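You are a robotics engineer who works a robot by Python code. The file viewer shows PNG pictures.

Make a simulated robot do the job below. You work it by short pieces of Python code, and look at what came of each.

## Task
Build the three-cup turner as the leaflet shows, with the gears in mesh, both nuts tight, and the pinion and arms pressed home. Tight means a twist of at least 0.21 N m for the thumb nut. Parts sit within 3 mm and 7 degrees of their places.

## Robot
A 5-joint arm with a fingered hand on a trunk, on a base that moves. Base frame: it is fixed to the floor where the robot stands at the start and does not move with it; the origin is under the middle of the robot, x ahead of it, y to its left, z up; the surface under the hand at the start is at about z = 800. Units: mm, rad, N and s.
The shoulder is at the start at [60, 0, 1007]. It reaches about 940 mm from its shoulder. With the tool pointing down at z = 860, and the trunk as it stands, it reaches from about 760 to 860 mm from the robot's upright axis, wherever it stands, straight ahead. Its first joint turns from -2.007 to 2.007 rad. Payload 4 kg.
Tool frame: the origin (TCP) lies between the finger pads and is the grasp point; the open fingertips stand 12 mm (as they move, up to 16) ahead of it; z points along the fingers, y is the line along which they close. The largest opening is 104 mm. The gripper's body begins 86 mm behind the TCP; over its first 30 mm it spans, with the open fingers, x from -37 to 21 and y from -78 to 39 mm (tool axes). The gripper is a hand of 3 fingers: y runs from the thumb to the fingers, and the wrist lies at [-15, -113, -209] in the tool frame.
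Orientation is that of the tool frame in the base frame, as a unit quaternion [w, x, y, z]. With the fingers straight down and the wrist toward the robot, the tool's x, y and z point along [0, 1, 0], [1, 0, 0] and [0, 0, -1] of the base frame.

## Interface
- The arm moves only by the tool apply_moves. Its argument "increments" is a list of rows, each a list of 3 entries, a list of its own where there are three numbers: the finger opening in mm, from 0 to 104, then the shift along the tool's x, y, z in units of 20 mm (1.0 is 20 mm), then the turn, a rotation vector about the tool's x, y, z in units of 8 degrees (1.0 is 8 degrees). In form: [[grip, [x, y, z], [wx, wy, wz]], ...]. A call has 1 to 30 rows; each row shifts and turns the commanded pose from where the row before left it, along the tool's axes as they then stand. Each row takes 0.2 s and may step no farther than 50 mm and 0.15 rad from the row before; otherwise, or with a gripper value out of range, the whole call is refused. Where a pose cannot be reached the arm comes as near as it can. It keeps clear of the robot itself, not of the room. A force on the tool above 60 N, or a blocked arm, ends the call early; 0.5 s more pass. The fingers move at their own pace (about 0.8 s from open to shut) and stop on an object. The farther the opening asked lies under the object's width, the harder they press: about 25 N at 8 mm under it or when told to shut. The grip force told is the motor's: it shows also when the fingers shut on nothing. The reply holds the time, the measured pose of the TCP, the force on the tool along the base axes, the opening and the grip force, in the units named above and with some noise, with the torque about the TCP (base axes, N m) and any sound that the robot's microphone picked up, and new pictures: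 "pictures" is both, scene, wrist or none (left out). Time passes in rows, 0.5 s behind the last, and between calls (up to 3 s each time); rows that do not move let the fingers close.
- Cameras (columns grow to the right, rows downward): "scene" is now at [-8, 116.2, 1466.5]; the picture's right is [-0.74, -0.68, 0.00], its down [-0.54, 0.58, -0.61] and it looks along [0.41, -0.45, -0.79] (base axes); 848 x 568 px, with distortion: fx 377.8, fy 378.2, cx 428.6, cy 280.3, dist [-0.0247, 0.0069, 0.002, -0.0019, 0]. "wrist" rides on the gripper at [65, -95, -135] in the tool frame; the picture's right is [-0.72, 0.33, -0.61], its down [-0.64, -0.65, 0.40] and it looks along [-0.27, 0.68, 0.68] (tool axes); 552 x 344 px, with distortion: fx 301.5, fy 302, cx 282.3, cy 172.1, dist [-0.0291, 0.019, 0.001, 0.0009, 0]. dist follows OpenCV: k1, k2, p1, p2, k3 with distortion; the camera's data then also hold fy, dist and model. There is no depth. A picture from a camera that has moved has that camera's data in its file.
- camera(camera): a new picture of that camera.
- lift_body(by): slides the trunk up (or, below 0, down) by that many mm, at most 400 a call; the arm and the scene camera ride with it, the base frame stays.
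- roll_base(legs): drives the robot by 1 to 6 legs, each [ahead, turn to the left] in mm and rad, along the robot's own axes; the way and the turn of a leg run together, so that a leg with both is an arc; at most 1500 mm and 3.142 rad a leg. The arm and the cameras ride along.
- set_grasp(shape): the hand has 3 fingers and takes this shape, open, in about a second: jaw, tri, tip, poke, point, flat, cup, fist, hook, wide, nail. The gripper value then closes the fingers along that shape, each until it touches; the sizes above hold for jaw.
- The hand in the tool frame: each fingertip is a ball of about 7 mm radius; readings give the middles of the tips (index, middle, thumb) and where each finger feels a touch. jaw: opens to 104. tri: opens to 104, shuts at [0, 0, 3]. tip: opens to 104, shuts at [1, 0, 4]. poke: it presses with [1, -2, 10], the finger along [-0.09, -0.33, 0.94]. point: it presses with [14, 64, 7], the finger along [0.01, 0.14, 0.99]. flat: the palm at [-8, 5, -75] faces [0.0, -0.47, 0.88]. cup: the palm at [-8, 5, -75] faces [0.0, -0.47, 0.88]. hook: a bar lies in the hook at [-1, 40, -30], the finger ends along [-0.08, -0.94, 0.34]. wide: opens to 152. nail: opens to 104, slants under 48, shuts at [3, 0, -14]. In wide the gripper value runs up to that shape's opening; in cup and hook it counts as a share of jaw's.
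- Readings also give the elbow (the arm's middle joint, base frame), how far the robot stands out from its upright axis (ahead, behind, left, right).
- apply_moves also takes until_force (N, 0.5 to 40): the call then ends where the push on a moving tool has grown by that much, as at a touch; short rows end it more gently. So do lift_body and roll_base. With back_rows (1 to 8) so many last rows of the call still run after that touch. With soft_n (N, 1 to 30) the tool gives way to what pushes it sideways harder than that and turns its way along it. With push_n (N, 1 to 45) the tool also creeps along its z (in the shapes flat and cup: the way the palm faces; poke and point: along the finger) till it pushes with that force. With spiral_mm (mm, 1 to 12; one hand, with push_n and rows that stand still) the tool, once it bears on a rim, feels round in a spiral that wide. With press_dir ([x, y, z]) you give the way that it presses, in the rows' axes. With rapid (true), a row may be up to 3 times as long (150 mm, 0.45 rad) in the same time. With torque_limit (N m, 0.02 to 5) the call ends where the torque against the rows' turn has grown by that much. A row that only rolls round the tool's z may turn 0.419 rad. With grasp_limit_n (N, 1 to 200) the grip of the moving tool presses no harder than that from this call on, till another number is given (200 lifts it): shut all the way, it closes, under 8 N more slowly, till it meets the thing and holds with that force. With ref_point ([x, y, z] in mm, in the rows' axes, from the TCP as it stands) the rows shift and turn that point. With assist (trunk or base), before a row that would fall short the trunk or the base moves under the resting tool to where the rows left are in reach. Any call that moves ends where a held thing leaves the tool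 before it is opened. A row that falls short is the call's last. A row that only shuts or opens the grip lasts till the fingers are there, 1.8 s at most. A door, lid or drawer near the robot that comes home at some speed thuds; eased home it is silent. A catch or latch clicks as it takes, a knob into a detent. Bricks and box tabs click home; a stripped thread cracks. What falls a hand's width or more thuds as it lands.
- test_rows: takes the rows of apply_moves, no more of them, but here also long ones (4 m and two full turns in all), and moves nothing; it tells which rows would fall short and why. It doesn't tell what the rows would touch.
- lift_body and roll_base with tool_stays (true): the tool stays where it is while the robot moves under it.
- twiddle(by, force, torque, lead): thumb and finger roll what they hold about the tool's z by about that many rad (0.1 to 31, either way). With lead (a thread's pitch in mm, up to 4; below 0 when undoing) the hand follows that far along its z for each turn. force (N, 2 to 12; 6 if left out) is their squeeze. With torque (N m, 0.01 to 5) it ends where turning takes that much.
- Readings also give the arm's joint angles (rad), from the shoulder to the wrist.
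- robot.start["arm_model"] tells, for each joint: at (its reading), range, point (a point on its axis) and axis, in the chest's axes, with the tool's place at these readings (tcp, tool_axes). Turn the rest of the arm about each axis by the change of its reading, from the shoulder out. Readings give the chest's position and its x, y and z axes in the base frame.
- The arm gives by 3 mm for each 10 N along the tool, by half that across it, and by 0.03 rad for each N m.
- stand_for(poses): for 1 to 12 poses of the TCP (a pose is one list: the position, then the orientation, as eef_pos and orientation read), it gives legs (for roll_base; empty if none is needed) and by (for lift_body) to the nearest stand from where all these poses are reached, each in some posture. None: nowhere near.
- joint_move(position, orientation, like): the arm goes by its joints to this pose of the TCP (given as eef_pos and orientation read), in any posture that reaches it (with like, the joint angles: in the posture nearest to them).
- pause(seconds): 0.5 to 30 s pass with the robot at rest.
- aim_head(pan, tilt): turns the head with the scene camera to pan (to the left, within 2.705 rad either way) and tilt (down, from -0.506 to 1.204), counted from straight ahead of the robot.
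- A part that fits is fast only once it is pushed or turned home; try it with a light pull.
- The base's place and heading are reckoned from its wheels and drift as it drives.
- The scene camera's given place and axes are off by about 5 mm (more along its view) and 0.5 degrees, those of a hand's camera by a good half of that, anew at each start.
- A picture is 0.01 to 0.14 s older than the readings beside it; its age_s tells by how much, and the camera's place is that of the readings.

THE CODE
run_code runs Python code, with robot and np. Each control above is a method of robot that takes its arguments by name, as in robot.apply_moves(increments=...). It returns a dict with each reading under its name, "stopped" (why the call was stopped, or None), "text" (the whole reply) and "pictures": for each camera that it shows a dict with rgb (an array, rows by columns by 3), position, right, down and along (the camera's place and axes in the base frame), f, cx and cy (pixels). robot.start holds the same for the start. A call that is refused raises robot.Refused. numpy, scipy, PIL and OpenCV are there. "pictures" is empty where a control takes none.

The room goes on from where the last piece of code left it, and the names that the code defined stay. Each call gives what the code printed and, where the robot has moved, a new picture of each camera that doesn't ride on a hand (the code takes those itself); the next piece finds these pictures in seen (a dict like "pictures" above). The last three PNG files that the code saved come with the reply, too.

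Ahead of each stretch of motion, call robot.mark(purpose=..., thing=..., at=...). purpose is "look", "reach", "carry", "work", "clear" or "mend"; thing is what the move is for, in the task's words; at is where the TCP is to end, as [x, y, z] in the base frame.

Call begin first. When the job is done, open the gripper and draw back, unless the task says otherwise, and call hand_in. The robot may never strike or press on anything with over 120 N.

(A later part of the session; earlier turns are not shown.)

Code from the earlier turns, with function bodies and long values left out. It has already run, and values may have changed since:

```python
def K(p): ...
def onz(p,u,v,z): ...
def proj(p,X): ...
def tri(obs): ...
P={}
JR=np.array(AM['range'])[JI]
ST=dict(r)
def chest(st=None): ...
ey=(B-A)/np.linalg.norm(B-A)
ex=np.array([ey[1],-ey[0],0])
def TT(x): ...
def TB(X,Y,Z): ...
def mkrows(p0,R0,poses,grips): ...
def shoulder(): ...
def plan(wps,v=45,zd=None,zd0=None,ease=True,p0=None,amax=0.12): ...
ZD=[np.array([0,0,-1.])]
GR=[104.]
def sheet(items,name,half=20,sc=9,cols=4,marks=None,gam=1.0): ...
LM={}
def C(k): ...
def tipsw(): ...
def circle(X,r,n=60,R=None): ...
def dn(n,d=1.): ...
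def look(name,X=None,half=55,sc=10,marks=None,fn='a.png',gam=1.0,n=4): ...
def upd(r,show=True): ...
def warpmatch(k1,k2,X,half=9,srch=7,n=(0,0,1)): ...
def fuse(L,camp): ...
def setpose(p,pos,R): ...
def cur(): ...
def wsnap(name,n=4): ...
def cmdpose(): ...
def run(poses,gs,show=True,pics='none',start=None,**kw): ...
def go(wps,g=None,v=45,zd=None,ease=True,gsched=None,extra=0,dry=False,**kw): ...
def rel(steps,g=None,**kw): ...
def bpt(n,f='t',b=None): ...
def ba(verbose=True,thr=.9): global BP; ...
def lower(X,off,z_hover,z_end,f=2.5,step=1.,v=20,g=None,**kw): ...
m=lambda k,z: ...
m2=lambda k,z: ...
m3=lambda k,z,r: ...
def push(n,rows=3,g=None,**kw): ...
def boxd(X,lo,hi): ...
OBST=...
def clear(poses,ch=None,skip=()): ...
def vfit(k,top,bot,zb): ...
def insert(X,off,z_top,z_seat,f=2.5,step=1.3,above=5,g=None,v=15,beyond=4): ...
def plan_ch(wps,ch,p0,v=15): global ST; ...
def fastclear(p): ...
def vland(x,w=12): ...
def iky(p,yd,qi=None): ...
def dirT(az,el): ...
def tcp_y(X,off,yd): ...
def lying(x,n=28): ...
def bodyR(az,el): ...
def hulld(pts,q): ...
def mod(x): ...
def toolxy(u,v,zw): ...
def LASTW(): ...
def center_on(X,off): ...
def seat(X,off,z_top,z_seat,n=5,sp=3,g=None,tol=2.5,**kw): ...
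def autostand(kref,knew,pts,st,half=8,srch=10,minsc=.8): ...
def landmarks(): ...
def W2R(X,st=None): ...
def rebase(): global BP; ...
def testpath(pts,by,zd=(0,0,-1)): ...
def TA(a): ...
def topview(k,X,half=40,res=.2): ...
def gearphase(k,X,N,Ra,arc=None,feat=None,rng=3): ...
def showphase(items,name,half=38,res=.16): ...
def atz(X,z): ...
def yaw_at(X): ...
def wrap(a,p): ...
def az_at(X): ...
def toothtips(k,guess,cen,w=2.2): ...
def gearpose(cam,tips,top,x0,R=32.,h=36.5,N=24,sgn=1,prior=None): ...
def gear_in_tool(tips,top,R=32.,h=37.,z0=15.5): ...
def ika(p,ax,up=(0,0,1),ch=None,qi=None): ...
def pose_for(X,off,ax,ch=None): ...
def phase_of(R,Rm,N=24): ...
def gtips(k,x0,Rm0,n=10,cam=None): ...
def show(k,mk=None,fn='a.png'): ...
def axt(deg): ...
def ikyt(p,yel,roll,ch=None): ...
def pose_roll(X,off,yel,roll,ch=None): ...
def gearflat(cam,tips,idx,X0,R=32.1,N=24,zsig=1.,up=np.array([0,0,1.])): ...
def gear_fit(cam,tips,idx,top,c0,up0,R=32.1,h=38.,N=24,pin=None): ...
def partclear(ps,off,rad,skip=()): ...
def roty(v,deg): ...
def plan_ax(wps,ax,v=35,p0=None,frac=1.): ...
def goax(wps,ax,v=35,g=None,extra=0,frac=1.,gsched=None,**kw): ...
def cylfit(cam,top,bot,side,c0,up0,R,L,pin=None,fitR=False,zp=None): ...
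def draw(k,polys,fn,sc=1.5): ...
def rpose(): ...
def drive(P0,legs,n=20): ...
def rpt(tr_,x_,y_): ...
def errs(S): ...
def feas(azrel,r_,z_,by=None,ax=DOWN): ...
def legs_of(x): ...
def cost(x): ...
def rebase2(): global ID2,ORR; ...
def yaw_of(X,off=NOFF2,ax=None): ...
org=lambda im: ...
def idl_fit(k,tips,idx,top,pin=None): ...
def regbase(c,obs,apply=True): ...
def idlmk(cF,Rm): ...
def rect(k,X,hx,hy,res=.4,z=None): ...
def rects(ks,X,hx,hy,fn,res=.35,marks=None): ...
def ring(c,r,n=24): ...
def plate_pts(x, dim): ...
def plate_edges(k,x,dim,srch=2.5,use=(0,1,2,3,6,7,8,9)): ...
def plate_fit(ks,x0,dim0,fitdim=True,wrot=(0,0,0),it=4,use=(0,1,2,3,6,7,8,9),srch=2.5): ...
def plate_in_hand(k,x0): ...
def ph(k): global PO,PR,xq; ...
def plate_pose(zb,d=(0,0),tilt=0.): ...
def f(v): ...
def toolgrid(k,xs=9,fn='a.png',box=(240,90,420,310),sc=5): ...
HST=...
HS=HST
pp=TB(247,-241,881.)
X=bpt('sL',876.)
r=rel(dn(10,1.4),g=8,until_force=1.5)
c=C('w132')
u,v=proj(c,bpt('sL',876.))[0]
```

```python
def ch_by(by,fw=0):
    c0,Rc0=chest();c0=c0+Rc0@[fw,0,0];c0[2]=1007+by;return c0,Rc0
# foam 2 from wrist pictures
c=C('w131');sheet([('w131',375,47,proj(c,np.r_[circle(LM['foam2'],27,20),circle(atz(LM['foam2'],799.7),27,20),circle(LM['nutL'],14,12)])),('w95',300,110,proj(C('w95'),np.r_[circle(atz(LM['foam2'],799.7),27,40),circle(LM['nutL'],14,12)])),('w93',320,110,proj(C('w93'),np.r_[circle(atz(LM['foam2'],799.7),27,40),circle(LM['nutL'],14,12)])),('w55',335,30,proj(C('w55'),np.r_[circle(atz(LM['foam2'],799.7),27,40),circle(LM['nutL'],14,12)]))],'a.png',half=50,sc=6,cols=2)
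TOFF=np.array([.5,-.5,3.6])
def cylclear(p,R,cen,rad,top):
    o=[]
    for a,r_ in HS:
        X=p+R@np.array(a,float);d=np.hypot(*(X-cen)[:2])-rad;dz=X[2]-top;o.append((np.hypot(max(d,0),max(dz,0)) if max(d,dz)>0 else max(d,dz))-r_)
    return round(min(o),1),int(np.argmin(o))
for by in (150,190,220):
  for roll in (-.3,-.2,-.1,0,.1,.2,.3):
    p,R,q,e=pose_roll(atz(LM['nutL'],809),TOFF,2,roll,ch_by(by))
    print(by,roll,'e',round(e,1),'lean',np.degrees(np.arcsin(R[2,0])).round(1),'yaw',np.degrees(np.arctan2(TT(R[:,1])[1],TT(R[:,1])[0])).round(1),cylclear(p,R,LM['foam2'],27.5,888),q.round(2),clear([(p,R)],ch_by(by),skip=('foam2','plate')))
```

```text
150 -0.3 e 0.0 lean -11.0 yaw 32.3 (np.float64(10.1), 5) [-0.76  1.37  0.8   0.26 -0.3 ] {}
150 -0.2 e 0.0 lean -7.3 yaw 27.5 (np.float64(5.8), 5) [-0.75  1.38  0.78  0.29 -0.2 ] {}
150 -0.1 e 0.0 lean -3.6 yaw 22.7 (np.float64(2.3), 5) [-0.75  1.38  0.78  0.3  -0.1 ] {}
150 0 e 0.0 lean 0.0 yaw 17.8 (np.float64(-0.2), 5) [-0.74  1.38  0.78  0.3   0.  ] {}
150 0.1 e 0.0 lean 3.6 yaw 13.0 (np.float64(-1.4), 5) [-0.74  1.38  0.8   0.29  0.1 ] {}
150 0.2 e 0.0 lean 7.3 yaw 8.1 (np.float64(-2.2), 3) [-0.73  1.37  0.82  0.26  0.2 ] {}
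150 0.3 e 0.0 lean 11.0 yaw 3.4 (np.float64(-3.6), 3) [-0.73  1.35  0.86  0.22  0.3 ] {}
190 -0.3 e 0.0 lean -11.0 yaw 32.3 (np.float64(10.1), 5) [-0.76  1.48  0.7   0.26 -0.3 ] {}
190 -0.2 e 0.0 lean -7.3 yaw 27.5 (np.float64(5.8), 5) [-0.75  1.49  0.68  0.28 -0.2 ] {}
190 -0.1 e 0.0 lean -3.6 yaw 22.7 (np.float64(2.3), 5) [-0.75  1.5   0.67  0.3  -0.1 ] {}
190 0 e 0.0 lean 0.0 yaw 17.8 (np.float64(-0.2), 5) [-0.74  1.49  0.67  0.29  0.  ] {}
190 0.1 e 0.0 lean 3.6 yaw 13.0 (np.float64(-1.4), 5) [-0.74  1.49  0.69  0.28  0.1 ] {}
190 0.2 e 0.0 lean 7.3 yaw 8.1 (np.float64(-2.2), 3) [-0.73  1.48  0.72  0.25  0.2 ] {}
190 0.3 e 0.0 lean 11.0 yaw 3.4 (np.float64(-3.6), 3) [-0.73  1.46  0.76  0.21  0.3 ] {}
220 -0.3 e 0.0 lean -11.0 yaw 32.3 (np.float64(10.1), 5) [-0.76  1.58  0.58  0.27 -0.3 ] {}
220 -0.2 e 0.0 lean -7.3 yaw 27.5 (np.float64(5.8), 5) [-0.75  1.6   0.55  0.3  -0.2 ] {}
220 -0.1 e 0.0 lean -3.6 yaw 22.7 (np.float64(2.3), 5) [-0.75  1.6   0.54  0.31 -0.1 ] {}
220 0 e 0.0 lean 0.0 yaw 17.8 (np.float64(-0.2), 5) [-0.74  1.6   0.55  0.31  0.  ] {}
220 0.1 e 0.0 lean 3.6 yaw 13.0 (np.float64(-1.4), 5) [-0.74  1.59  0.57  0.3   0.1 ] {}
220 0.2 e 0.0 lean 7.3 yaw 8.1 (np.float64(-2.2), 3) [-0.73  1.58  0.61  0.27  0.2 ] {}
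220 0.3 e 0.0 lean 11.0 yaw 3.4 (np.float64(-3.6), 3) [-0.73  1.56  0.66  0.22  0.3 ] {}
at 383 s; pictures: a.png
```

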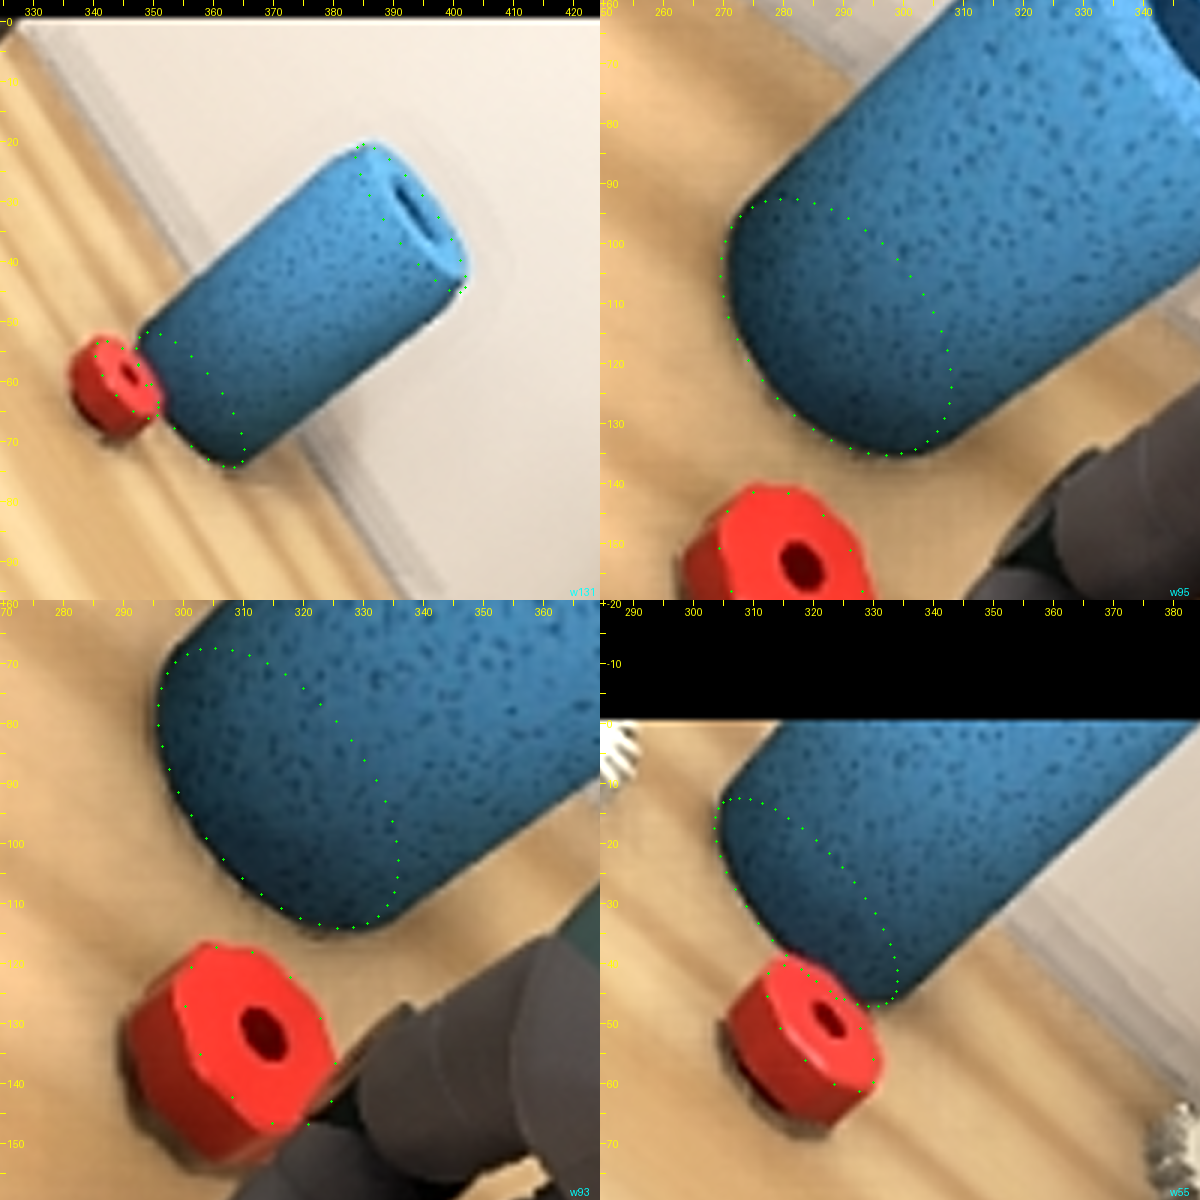

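```python
OBST.pop('plate',None);OBST['rests']=([425,-378,800],[490,-262,816]);OBST['plate']=([221,-546,860],[273,-199,872])
byT=200;dB=chest()[0][2]-1007-byT
nL=TB(677.6,-117.2,809.)
pN,RN,qN,e=pose_roll(nL,TOFF+[0,6.5,0],1.5,0,ch_by(byT));print(TT(pN),qN,e)
p_mid=TB(555,-168,905+dB)
wps=[cur()[0]+[0,0,22],TB(275,-232,945),p_mid]
ps=plan(wps,v=40);print(len(ps),clear(ps[3:]),[TT(a).round().tolist() for a,b in ps])
print(clear([(p_mid-[0,0,d],ps[-1][1]) for d in (0,60,120,dB)],ch_by(290)))
robot.mark(purpose='reach',thing='thumb nut',at=[float(x) for x in pN])
r=go(wps,v=40,gsched=lambda i,n,p:8 if i<2 else 48)
r=robot.lift_body(by=-dB);upd(r);print(TT(cur()[0]),chest()[0][2]-1007)
wsnap('w133');show('w133',np.r_[circle(atz(nL,813),15,12),tipsw()],'a.png')
```

```text
[ 671.95 -119.54  812.44] [-0.74  1.5   0.7   0.28  0.  ] 3.877775585195742e-13
12 {'shelfR': (25, 12, [555.0, -168.0, 1087.0])} [[247.0, -241.0, 904.0], [265.0, -235.0, 936.0], [293.0, -226.0, 961.0], [322.0, -218.0, 985.0], [352.0, -209.0, 1008.0], [384.0, -201.0, 1028.0], [417.0, -193.0, 1046.0], [452.0, -186.0, 1061.0], [488.0, -179.0, 1073.0], [525.0, -172.0, 1082.0], [546.0, -169.0, 1085.0], [555.0, -168.0, 1087.0]]
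{'shelfR': (25, 12, [555.0, -168.0, 1027.0])}
clock: 385.9 | eef_pos: [488.9, -311.7, 1084.1] | contact_force: [-0.4, -0.4, 0.3] | ft_torque: [0.0, 0.0, 0.01] | opening: 47.8 | gripper_force: 0.0 | fingertips: [[0.3, 31.0, 3.8], [-8.3, -4.6, -47.3], [-0.5, -31.6, 2.4]] | joint angles: [-0.728, 0.934, 0.0, 1.587, 0.0, -0.017, 0.0] | joints allow a turn about the tool's z of: [0.0, 0.0] | stops so far: 1
  at [ 554.77 -166.69 1083.51] moved [307.62  74.67 199.14] vs cmd [-0.23  1.31 -3.09] rot err [ 0.44 -0.02 -0.08] 
clock: 388.7 | eef_pos: [488.0, -311.5, 901.9] | contact_force: [0.6, 0.5, -0.3] | ft_torque: [-0.03, 0.0, -0.05] | opening: 47.8 | gripper_force: 0.0 | fingertips: [[0.3, 31.0, 3.8], [-8.3, -4.6, -47.3], [-0.5, -31.6, 2.4]] | joint angles: [-0.728, 0.932, 0.0, 1.59, 0.0, -0.023, 0.0] | stops so far: 1
[ 553.79 -167.59  901.96] 199.0999999999999
at 389 s; pictures: scene, a.png
```

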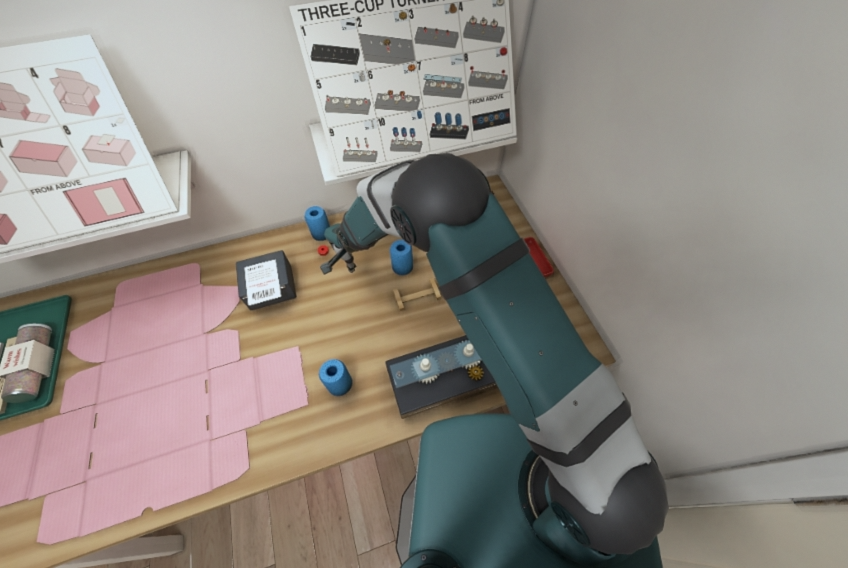

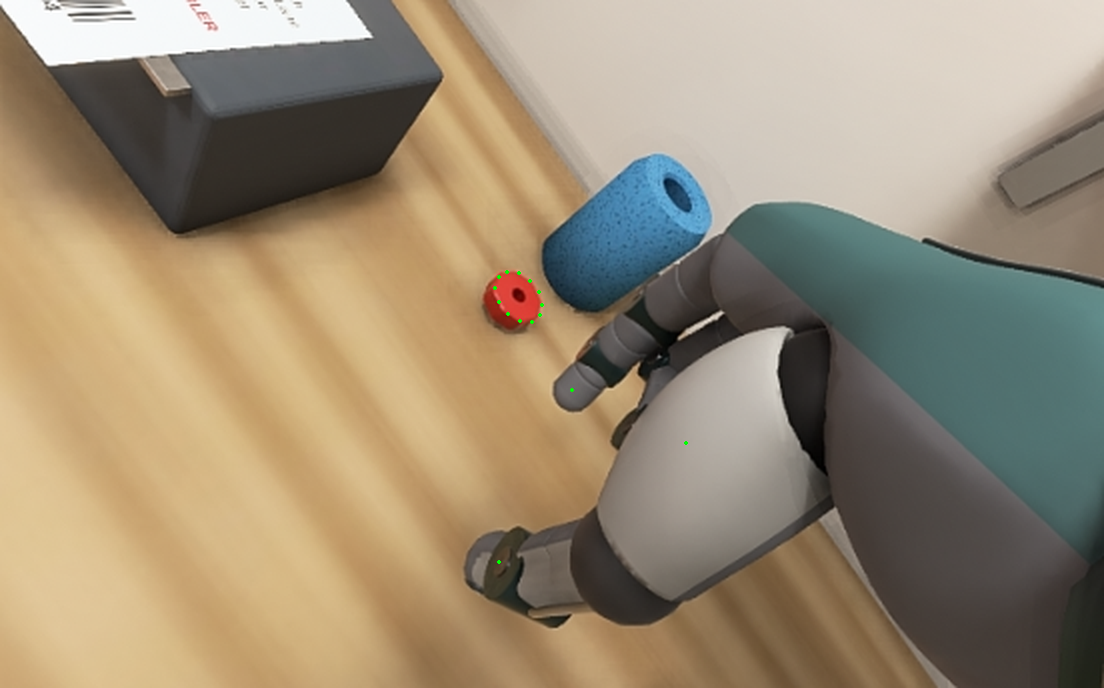

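```python
rad=RN[:,1]*[1,1,0];rad/=np.linalg.norm(rad)
ph_=pN-3*rad+[0,0,21]
r=goax([ph_-35*rad+[0,0,18],ph_],axt(1.5),v=25)
wsnap('w134');c=C('w134');u,v=proj(c,atz(nL,813))[0]
sheet([('w134',u,v,proj(c,np.r_[circle(atz(nL,813),15,24),circle(atz(nL,813),4.2,10),tipsw()]))],'b.png',half=50,sc=10)
show('w134',np.r_[circle(atz(LM['foam2'],799.7),27,30),circle(atz(LM['foam2'],886),27,30)],'c.png')
print(cylclear(*cur(),LM['foam2'],28,888))
```

```text
clock: 390.7 | eef_pos: [611.9, -297.9, 832.2] | contact_force: [-0.7, -0.4, 0.3] | ft_torque: [-0.01, -0.01, 0.02] | opening: 47.8 | gripper_force: 0.0 | fingertips: [[0.3, 31.0, 3.8], [-8.3, -4.6, -47.3], [-0.5, -31.6, 2.4]] | joint angles: [-0.742, 1.426, 0.0, 0.777, 0.0, 0.271, 0.0] | joints allow a turn about the tool's z of: [0.0, 0.0] | stops so far: 1
  at [ 669.21 -120.44  832.2 ] moved [115.42  47.15 -69.76] vs cmd [ 0.11  0.02 -1.24] rot err [0.22 0.02 0.04] 
(np.float64(7.3), 5)
at 391 s; pictures: scene, b.png, c.png
```

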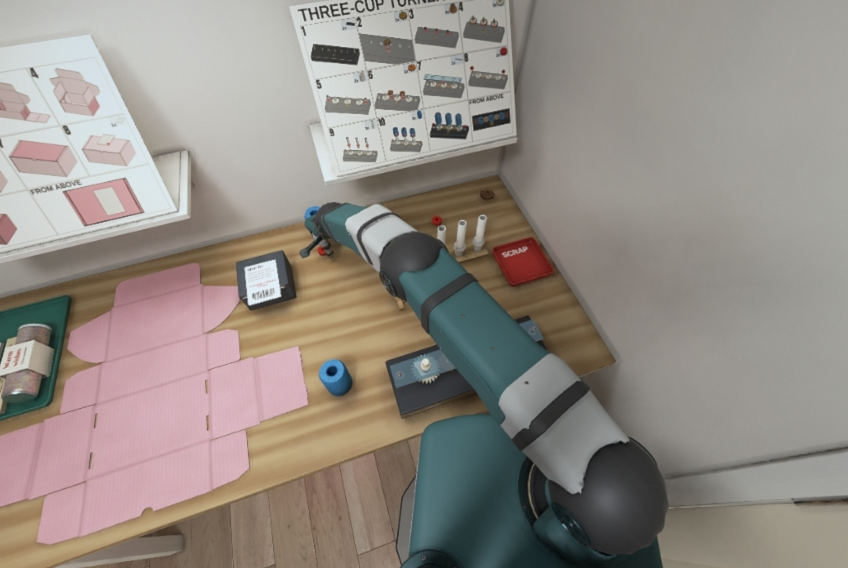

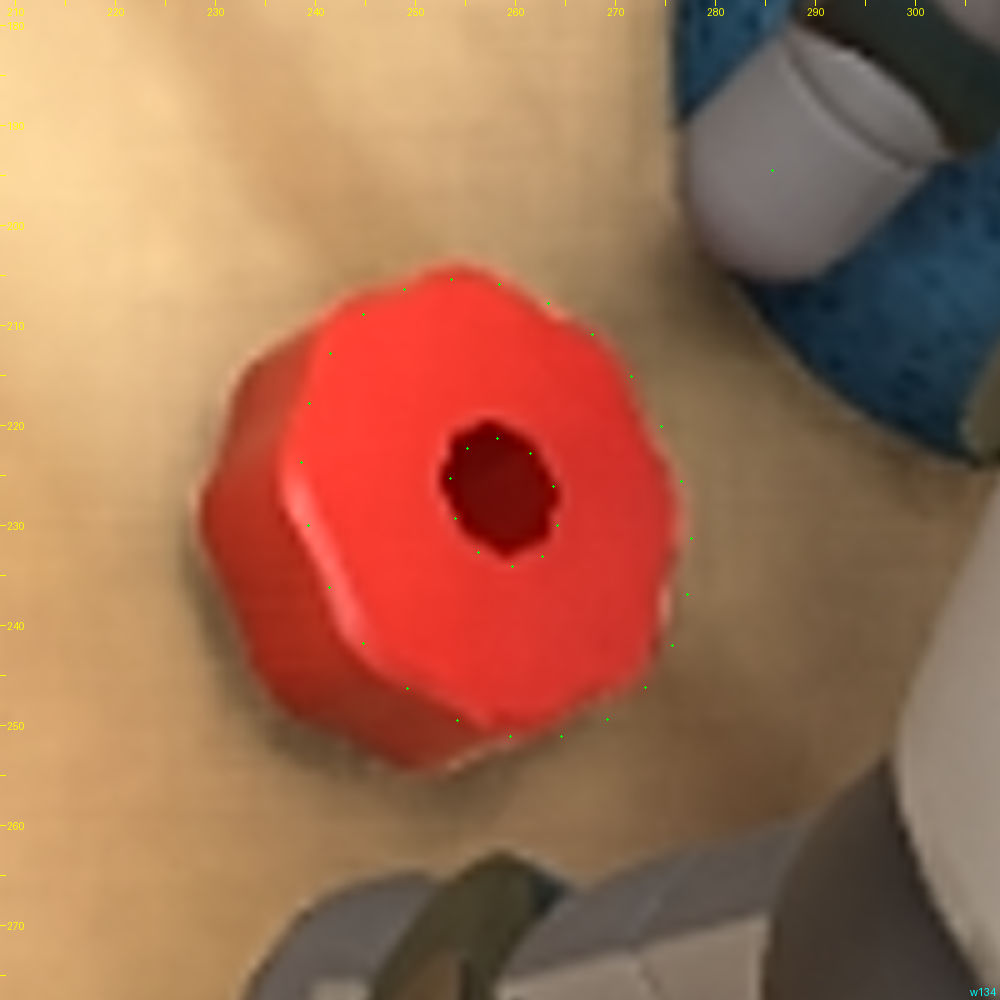

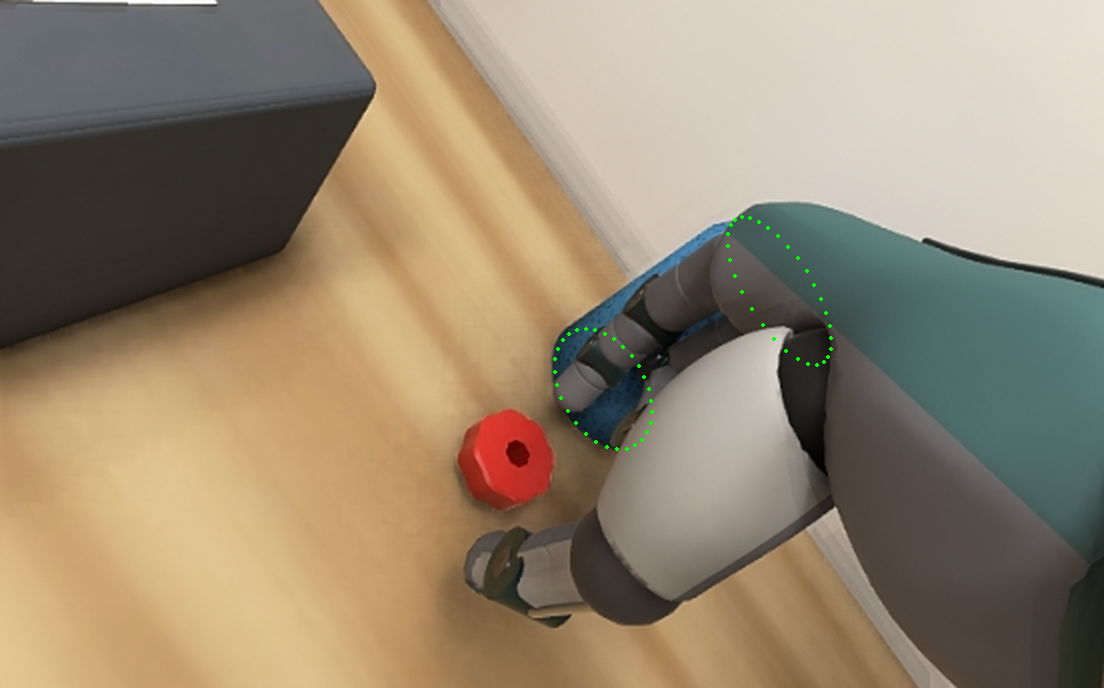

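```python
def holec(k,X,r=12):
    u,v=proj(C(k),X)[0];u0,v0=int(u)-r,int(v)-r;a=P[k]['f32'][v0:v0+2*r+1,u0:u0+2*r+1].astype(float)
    Rr=a[...,0];hi=np.percentile(Rr[a[...,0]>2*a[...,1]],80);red=a[...,0]>2.5*a[...,1]
    from scipy.ndimage import label,binary_dilation
    m=(Rr<.65*hi)&red;lab,n=label(m);yy,xx=np.mgrid[:2*r+1,:2*r+1]
    j=min(range(1,n+1),key=lambda i:np.hypot(xx[lab==i].mean()-r,yy[lab==i].mean()-r));mm=binary_dilation(lab==j);lo=Rr[lab==j].min()
    w=np.clip((hi*.93-Rr)/(hi*.93-lo*1.2),0,1)*mm;return u0+(w*xx).sum()/w.sum(),v0+(w*yy).sum()/w.sum()
a=holec('w133',atz(nL,813));b=holec('w134',atz(nL,813));print(a,b)
X,e=tri([(C('w133'),*a),(C('w134'),*b)]);print(TT(X),e)
for z in (812,813,814,815): print(z,TT(onz(C('w133'),*a,z)),TT(onz(C('w134'),*b,z)))
def camfix(X):
    "camera-measured point -> place in the tool's own numbers (the hand camera reads 2.5 mm long along its line of sight)"
    d=X-C(list(P)[-1])['position'];return X-2.5*d/np.linalg.norm(d)
Xn=camfix(onz(C('w134'),*b,813.5));print(TT(Xn))
```

```text
(np.float64(258.89624362039643), np.float64(147.09618450379944)) (np.float64(258.51146649985674), np.float64(226.37028445047403))
[ 677.26 -116.1   813.64] [array([ 0.14, -0.01]), array([-0.23,  0.01])]
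812 [ 678.8  -115.89  812.  ] [ 678.73 -116.48  812.  ]
813 [ 677.76 -115.97  813.  ] [ 677.93 -116.3   813.  ]
814 [ 676.72 -116.05  814.  ] [ 677.13 -116.13  814.  ]
815 [ 675.68 -116.13  815.  ] [ 676.33 -115.95  815.  ]
[ 675.98 -115.87  815.43]
at 391 s; pictures: none, as the robot has not moved
```

```python
pN,RN=pose_for(atz(Xn,810.),[.1,5.5,3.4],axt(1.5));print(TT(pN),cylclear(pN,RN,camfix(LM['foam2']),28,888))
st=cmdpose()[:2];ps=[]
for z in [828,823,819.5,817.5,816,814.8,813.7,812.6,811.5]:
    p_=atz(pN,z);ps.append((p_,ika(p_,axt(1.5))[1]))
r=run(ps,48,start=st,until_force=1.5)
print(ST.get('touch'));look('w135',half=60,sc=8,marks=circle(atz(TB(677.4,-116.2,0),813.6),15,12),fn='a.png')
```

```text
[ 670.7  -117.69  813.25] (np.float64(4.1), 5)
clock: 393.3 | eef_pos: [614.4, -295.6, 813.2] | contact_force: [1.4, -0.5, 0.7] | ft_torque: [0.02, 0.08, -0.01] | opening: 48.1 | gripper_force: 0.0 | fingertips: [[0.3, 31.0, 3.8], [-8.3, -4.6, -47.3], [-0.5, -31.6, 2.4]] | touch: [-, -, [4.3, -35.6, 12.0]] | joint angles: [-0.745, 1.497, 0.0, 0.691, 0.0, 0.283, 0.003] | joints allow a turn about the tool's z of: [0.0, 0.0] | stops so far: 1 | stopped in row 9: the force on the tool changed by as much as was asked; the commanded pose now lies on the row's line, as far along as the tool got
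  at [ 670.75 -117.81  812.96] moved [  1.54   2.63 -19.24] vs cmd [ 0.05 -0.12  1.46] rot err [0.09 0.08 0.14] STOP
[None, None, [4.3, -35.6, 12.0]]
at 393 s; pictures: scene, a.png
```

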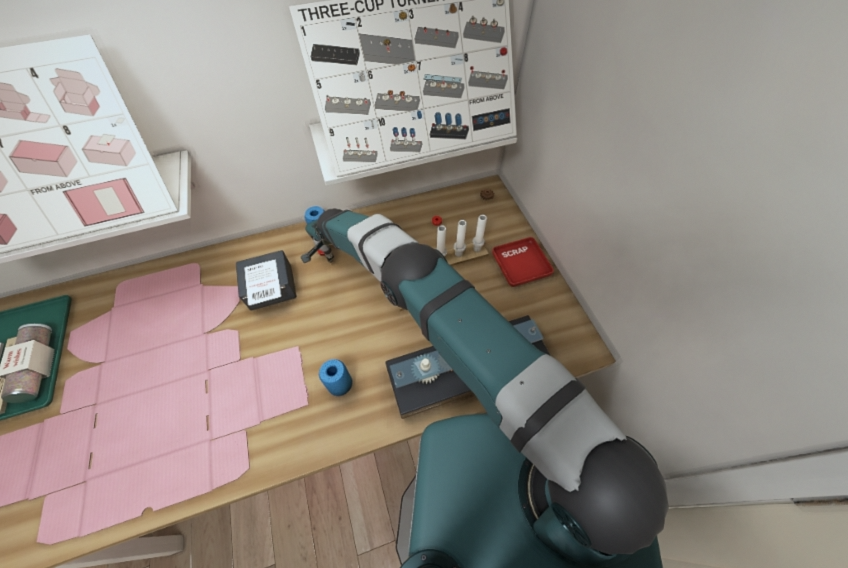

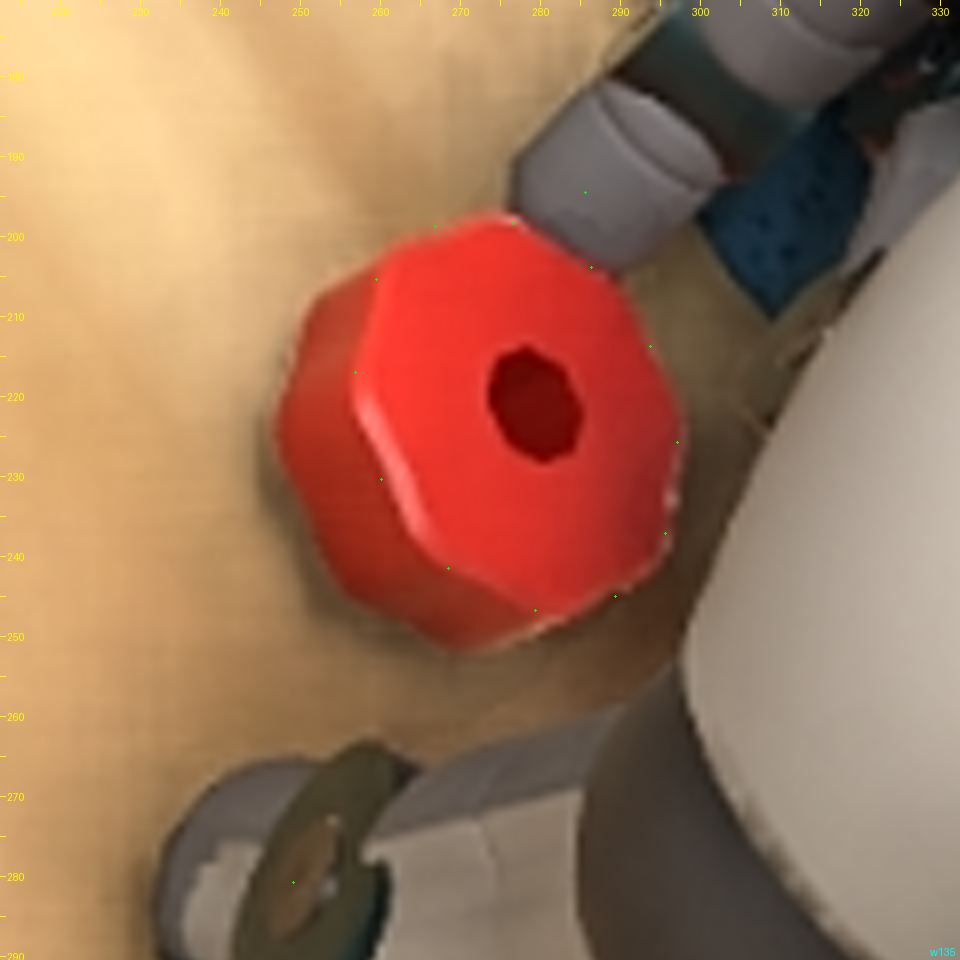

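```python
st=cmdpose()[:2];print(TT(st[0]))
p_=atz(st[0],814.0)+1.5*rad;R_=ika(p_,axt(1.5))[1]
r=run([(p_,R_)]*4,[42,36,20,20],start=st,grasp_limit_n=7)
print(ST.get('touch'),ST['fingertips']);look('w136',half=60,sc=8,fn='b.png')
```

```text
[ 670.56 -117.62  812.56]
clock: 395.5 | eef_pos: [613.9, -295.4, 813.7] | contact_force: [-0.2, 0.1, -0.1] | mean force: [0.01, -0.25, 0.07] | ft_torque: [-0.02, -0.01, 0.0] | opening: 24.4 | gripper_force: 6.8 | fingertips: [[0.3, 17.7, 4.1], [-8.1, -3.8, -54.4], [0.4, -19.7, 3.3]] | touch: [[-0.4, 14.0, 4.0], -, [0.9, -14.1, 1.9]] | joint angles: [-0.745, 1.494, 0.0, 0.695, 0.0, 0.281, 0.003] | joints allow a turn about the tool's z of: [0.0, 0.0] | stops so far: 1
  at [ 670.99 -117.41  813.65] moved [0.24 0.4  0.69] vs cmd [-1.   -0.25 -0.35] rot err [0.06 0.07 0.15] 
[[-0.4, 14.0, 4.0], None, [0.9, -14.1, 1.9]] [[0.3, 17.7, 4.1], [-8.1, -3.8, -54.4], [0.4, -19.7, 3.3]]
at 395 s; pictures: scene, b.png
```

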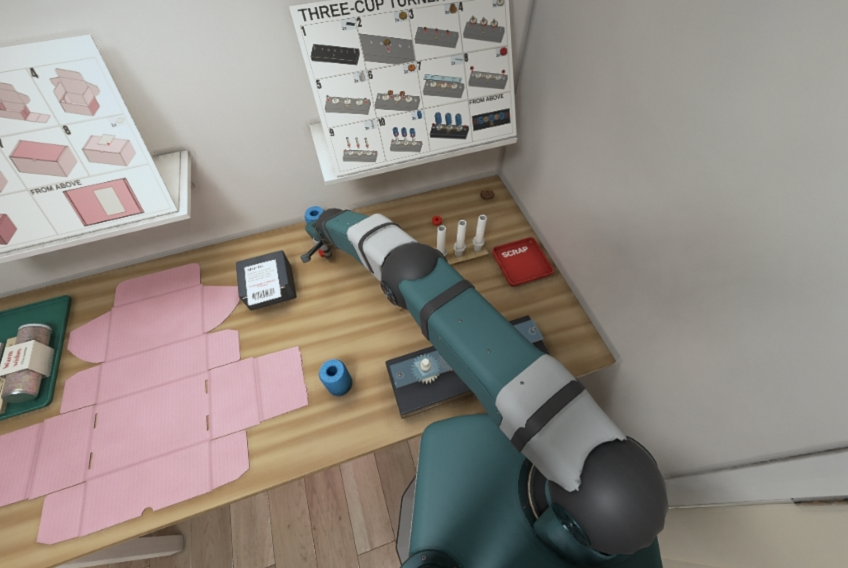

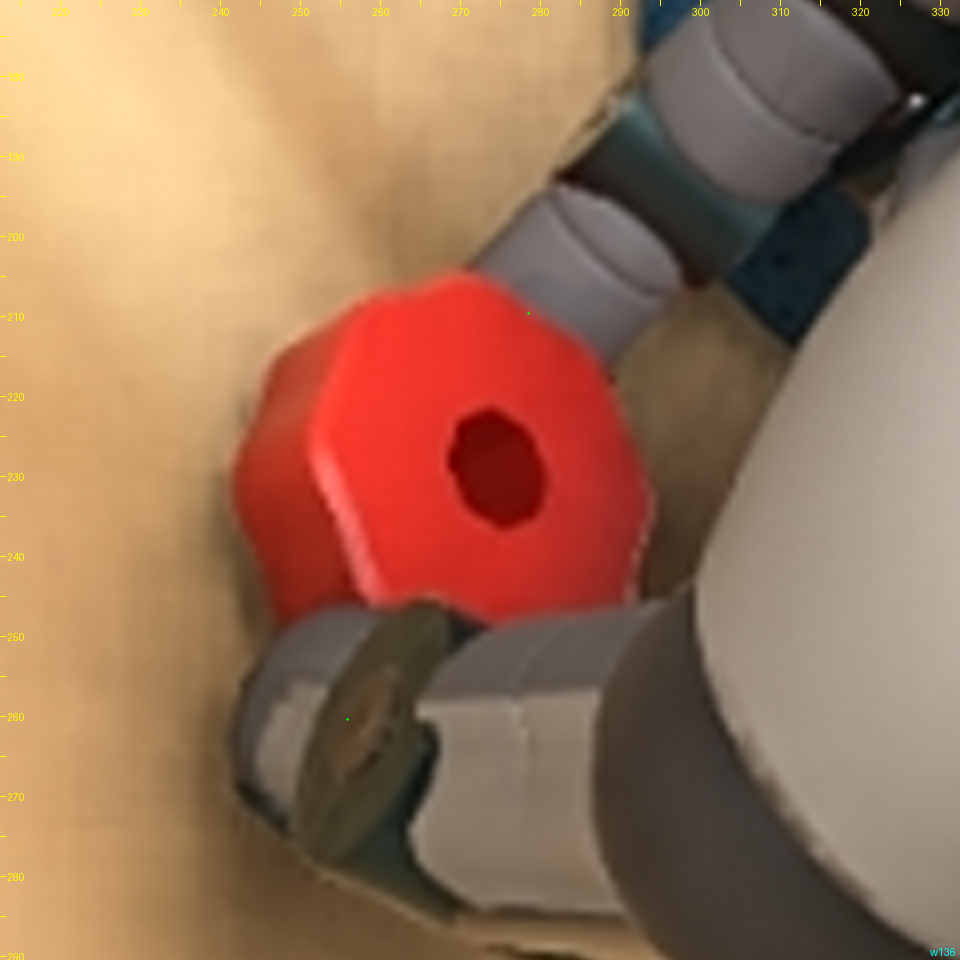

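```python
h0=holec('w136',onz(C('w136'),274.7,228.8,813.6));p0_,R0_=cur();NT=R0_.T@(onz(C('w136'),*h0,813.6)-p0_);NAX=R0_.T@[0,0,1.];print(h0,NT,NAX)
robot.mark(purpose='carry',thing='thumb nut',at=[float(x) for x in bpt('sL',897.)])
p_=cur()[0]
r=goax([p_+[0,0,7]-2*rad,p_+[0,0,22]-25*rad,TB(540,-160,850)],axt(1.5),v=22)
wsnap('w137');p_,R_=cur();print(holec('w137',p_+R_@NT),ST.get('touch'))
sheet([('w136',275,228),('w137',275,228)],'a.png',half=45,sc=7)
```

```text
(np.float64(274.80291895198604), np.float64(229.2099089049286)) [-0.79  1.6   0.09] [ 0.    0.03 -1.  ]
clock: 397.8 | eef_pos: [475.4, -301.6, 848.7] | contact_force: [-0.6, 0.1, 0.2] | ft_torque: [-0.02, 0.03, 0.02] | opening: 24.1 | gripper_force: 6.3 | fingertips: [[0.3, 17.7, 4.1], [-8.3, -2.6, -57.7], [0.4, -19.7, 3.3]] | touch: [[-1.6, 14.0, 3.7], -, [0.3, -14.3, 2.9]] | joint angles: [-0.744, 1.031, 0.0, 1.609, 0.0, -0.173, 0.002] | joints allow a turn about the tool's z of: [0.0, 0.0] | stops so far: 1
  at [ 539.8  -161.08  849.69] moved [-131.19  -43.67   36.04] vs cmd [-0.2  -1.08 -0.31] rot err [-0.05  0.07  0.19] 
(np.float64(274.91754689654044), np.float64(229.17162998588762)) [[-1.6, 14.0, 3.7], None, [0.3, -14.3, 2.9]]
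at 398 s; pictures: scene, a.png
```

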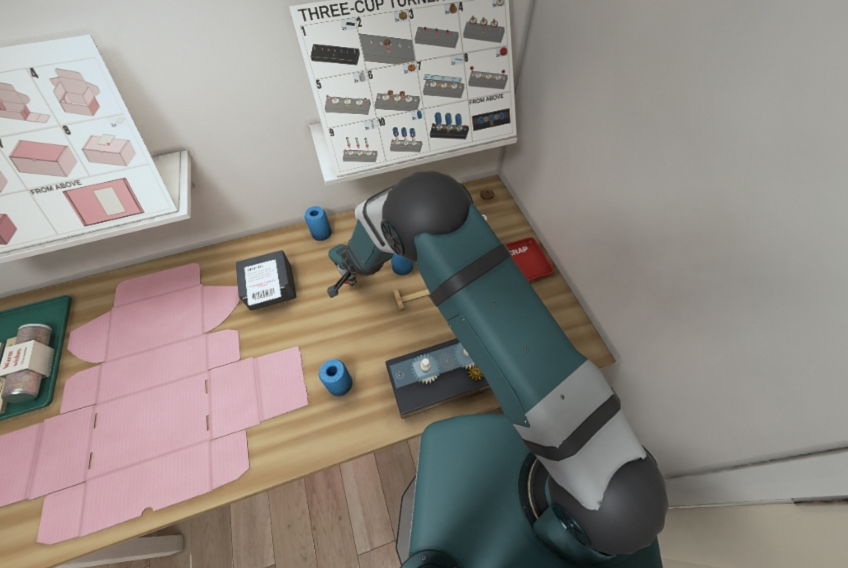

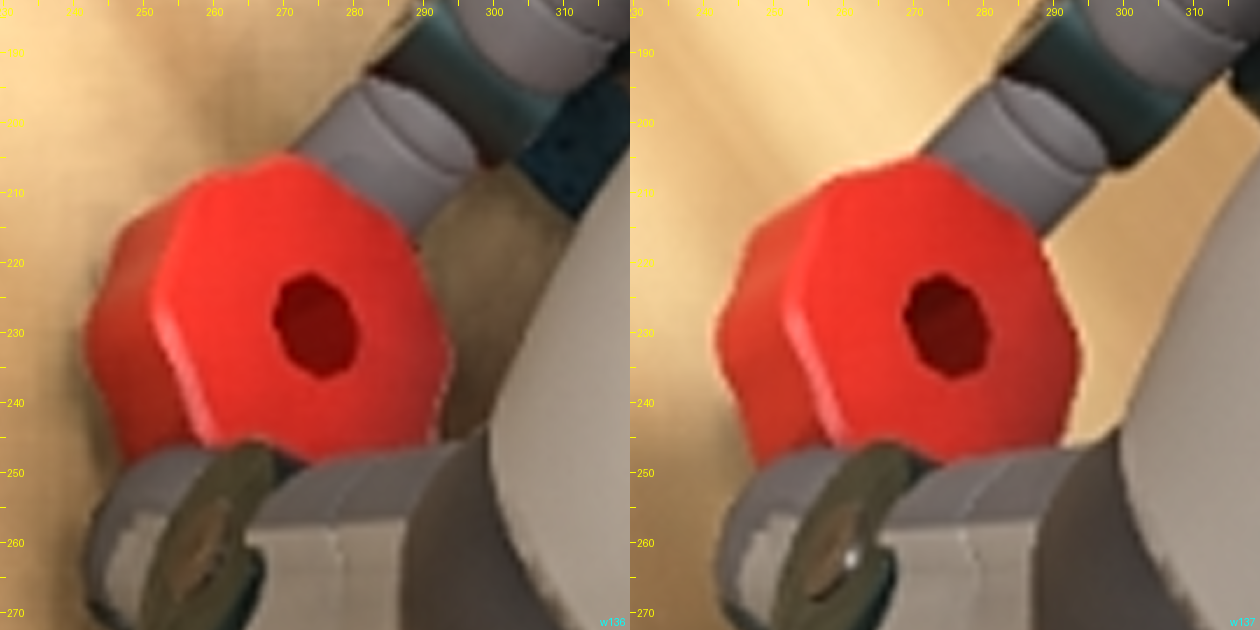

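```python
for nm in('sL','sR'):
    d=TT(bpt(nm,890.)-shoulder());az=np.degrees(np.arctan2(d[1],d[0]))-rpose()[2];r_=np.hypot(*d[:2])
    print(nm,az,r_,[(by,feas(az,r_,880,by)[:40]) for by in (230,260,290,320,350)])
```

```text
sL 51.71218113637362 343.1786306098579 [(230, 'ok'), (260, 'ok'), (290, 'ok'), (320, 'ok'), (350, 'ok')]
sR -3.1534074972116706 344.675753250384 [(230, 'ok'), (260, 'ok'), (290, 'ok'), (320, 'ok'), (350, 'ok')]
at 398 s; pictures: scene
```

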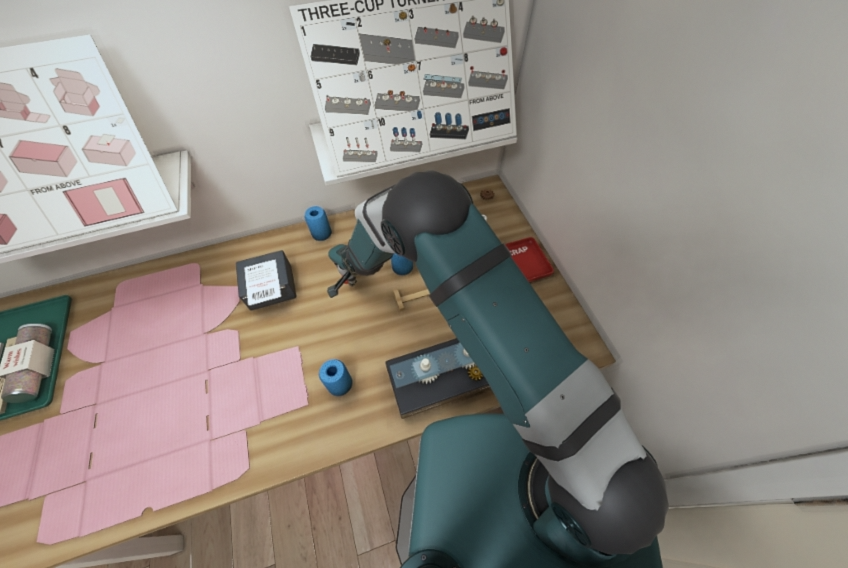

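```python
r=robot.lift_body(by=76);upd(r);print(TT(cur()[0]),chest()[0][2]-1007)
NB=NT-13.9*NAX   # nut's bottom centre in the hand
p1,R1=pose_for(bpt('sL',890.),NB,NAX);print(TT(p1),ika(p1,NAX)[0],JR)
st,ps=plan_ax([p1+[0,0,16]+45*rad,p1],NAX,v=30);print(len(ps),clear(ps),partclear(ps,NB,15))
t=robot.test_rows(increments=mkrows(*st,ps+[(p1-[0,0,22],R1)],20))['text'];print(t[:200])
if t.startswith('every'):
    r=run(ps,20,start=st);ZD[0]=R1[:,2]
    wsnap('w138');p_,R_=cur();print(holec('w138',p_+R_@NT),ST.get('touch'),TT(p_+R_@NB),TT(bpt('sL',883.8)))
    c=C('w138');sheet([('w138',260,228,proj(c,np.r_[circle(bpt('sL',865.),9,24),circle(bpt('sL',871.),4.9,12),circle(bpt('sL',883.8),3,12)]))],'b.png',half=60,sc=8);show('w138',[bpt('aL',896.),bpt('iL',862.)],'c.png')
```

```text
clock: 399.3 | eef_pos: [475.9, -301.4, 924.2] | contact_force: [0.2, 0.6, -0.2] | ft_torque: [-0.04, 0.03, 0.0] | opening: 24.1 | gripper_force: 7.4 | fingertips: [[0.3, 17.7, 4.1], [-8.3, -2.6, -57.7], [0.4, -19.7, 3.3]] | touch: [[-1.6, 14.2, 3.7], -, [1.1, -14.2, 3.0]] | joint angles: [-0.744, 1.037, 0.0, 1.606, 0.0, -0.171, 0.002] | stops so far: 1
[ 539.81 -160.52  924.93] 277.4000000000001
[ 246.04 -214.24  903.95] [-0.86  0.92  2.53 -0.98  0.  ] [[-1.95  1.95]
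 [-0.31  2.71]
 [ 0.03  2.57]
 [-2.01  2.01]
 [-3.    3.  ]]
13 {'sL': (15, 0, [246.0, -214.0, 904.0]), 'plate': (21, 1, [246.0, -214.0, 904.0]), 'gL': (36, 1, [246.0, -214.0, 904.0]), 'gLh': (39, 1, [246.0, -214.0, 904.0]), 'gLd': (39, 1, [246.0, -214.0, 904.0])} {'sL': (6, [248.0, -214.0, 890.0]), 'plate': (18, [248.0, -214.0, 890.0])}
every row is in reach
fingertips at the last pose, as now bent (base frame): [[196.0, -270.0, 878.0], [175.0, -282.0, 940.0], [158.0, -276.0, 878.0]]
clock: 402.2 | eef_pos: [177.3, -273.0, 904.1] | contact_force: [0.0, -0.5, -0.4] | ft_torque: [-0.03, -0.04, -0.03] | opening: 24.1 | gripper_force: 7.6 | fingertips: [[0.3, 17.7, 4.1], [-8.3, -2.6, -57.7], [0.4, -19.7, 3.3]] | touch: [[-0.8, 14.2, 3.9], -, [1.5, -14.2, 2.6]] | joint angles: [-0.86, 0.922, 0.0, 2.531, 0.0, -0.986, 0.005] | joints allow a turn about the tool's z of: [0.0, 0.0] | stops so far: 1
  at [ 245.24 -214.3   904.49] moved [-294.57  -53.79  -20.44] vs cmd [-0.8  -0.06  0.54] rot err [-0.18  0.15  0.18] 
(np.float64(274.55364394042687), np.float64(228.8573750573994)) [[-0.8, 14.2, 3.9], None, [1.5, -14.2, 2.6]] [ 247.05 -214.31  890.54] [ 247.83 -214.3   883.8 ]
at 402 s; pictures: scene, b.png, c.png
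```

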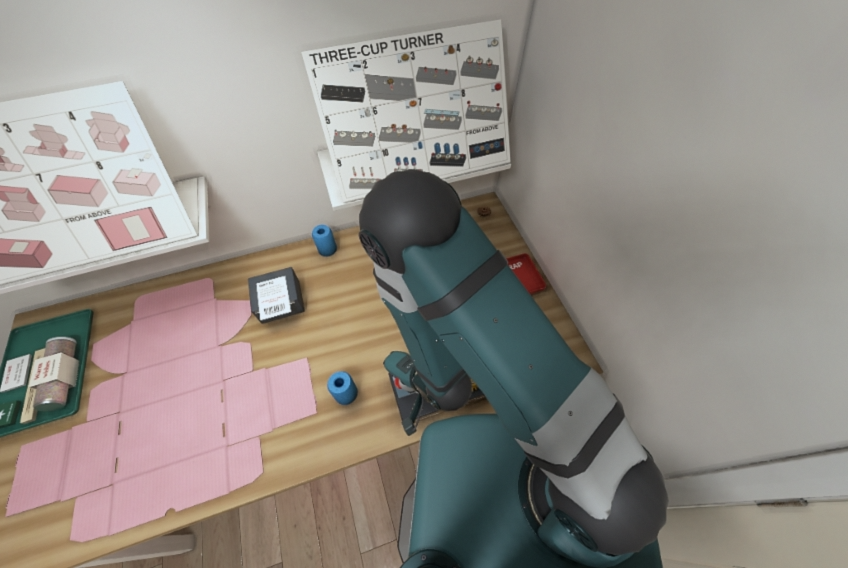

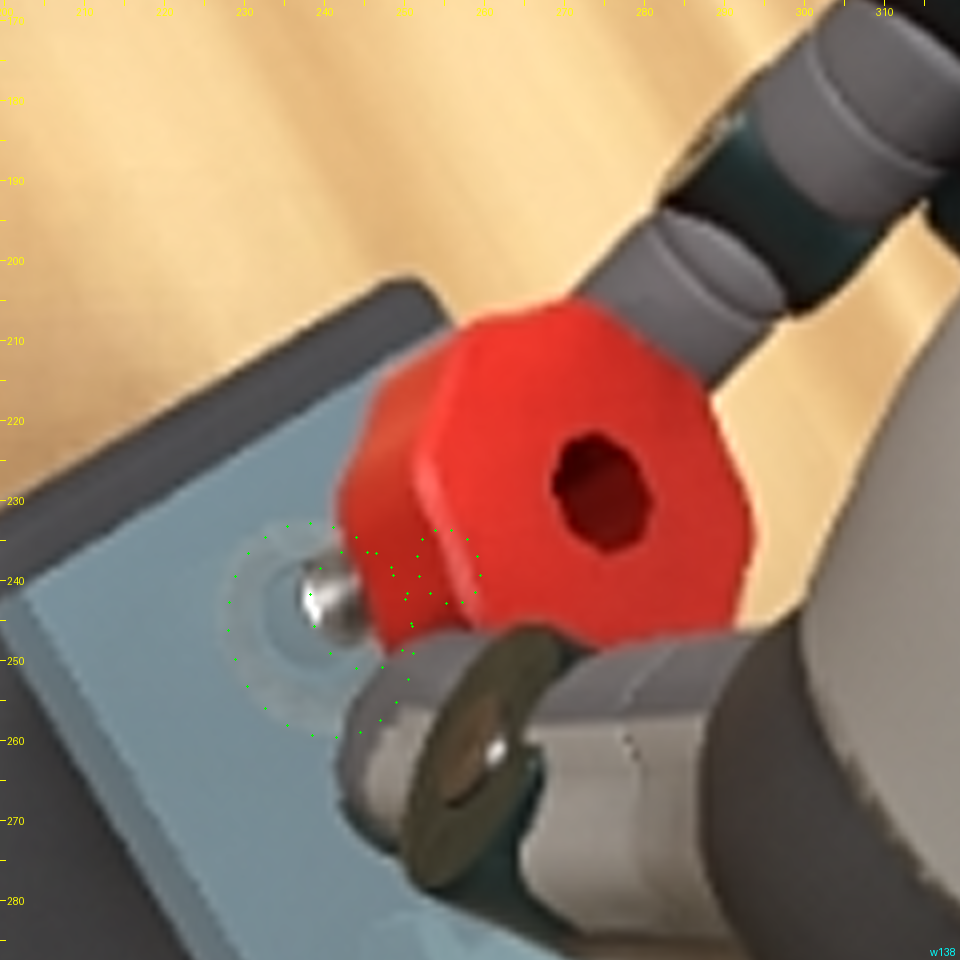

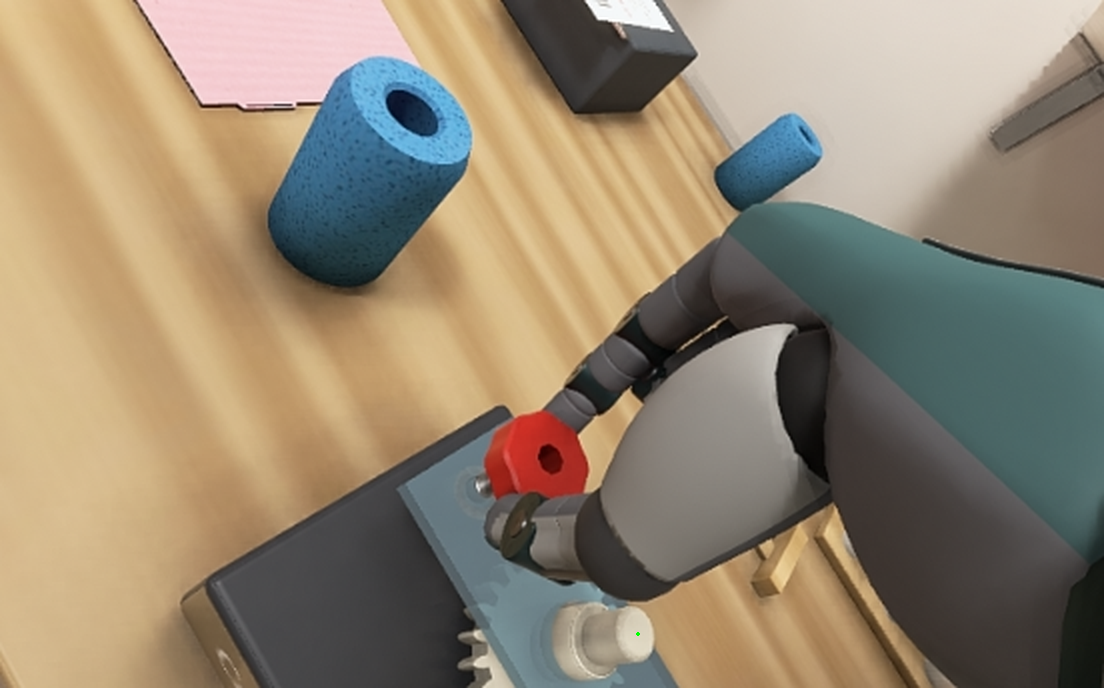

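```python
def relax(steps,ax,g=None,**kw):
    st=cmdpose()[:2];pp=st[0].copy();ps=[]
    for d in steps: pp=pp+np.array(d,float);ps.append((pp,ika(pp,ax)[1]))
    return run(ps,GR[0] if g is None else g,start=st,**kw)
r=relax(dn(2,2)+dn(16,1),NAX,until_force=2)
p_,R_=cur();print('nut bottom',TT(p_+R_@NB),ST.get('touch'))
wsnap('w139');print(holec('w139',p_+R_@NT))
c=C('w139');sheet([('w139',265,228,proj(c,np.r_[circle(bpt('sL',865.),9,24),circle(bpt('sL',871.),4.9,12)]))],'a.png',half=50,sc=9)
```

```text
clock: 405.2 | eef_pos: [178.8, -273.6, 892.1] | contact_force: [0.7, 2.8, -1.5] | ft_torque: [0.0, -0.03, -0.02] | opening: 23.6 | gripper_force: 7.0 | fingertips: [[0.0, 18.9, 3.9], [-8.3, -2.6, -57.7], [0.4, -19.7, 3.3]] | touch: [[-0.5, 13.8, 4.6], -, [0.8, -14.5, 2.9]] | joint angles: [-0.86, 0.97, 0.0, 2.503, 0.0, -1.005, 0.005] | joints allow a turn about the tool's z of: [0.0, 0.0] | stops so far: 1 | stopped in row 13: the force on the tool changed by as much as was asked; the commanded pose now lies on the row's line, as far along as the tool got
  at [ 246.48 -213.92  891.68] moved [  1.24   0.38 -12.81] vs cmd [-0.01  0.47  7.47] rot err [-0.15  0.12  0.04] STOP
nut bottom [ 248.29 -213.95  877.73] [[-0.5, 13.8, 4.6], None, [0.8, -14.5, 2.9]]
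(np.float64(273.70865122414625), np.float64(228.24273650256117))
at 405 s; pictures: scene, a.png
```

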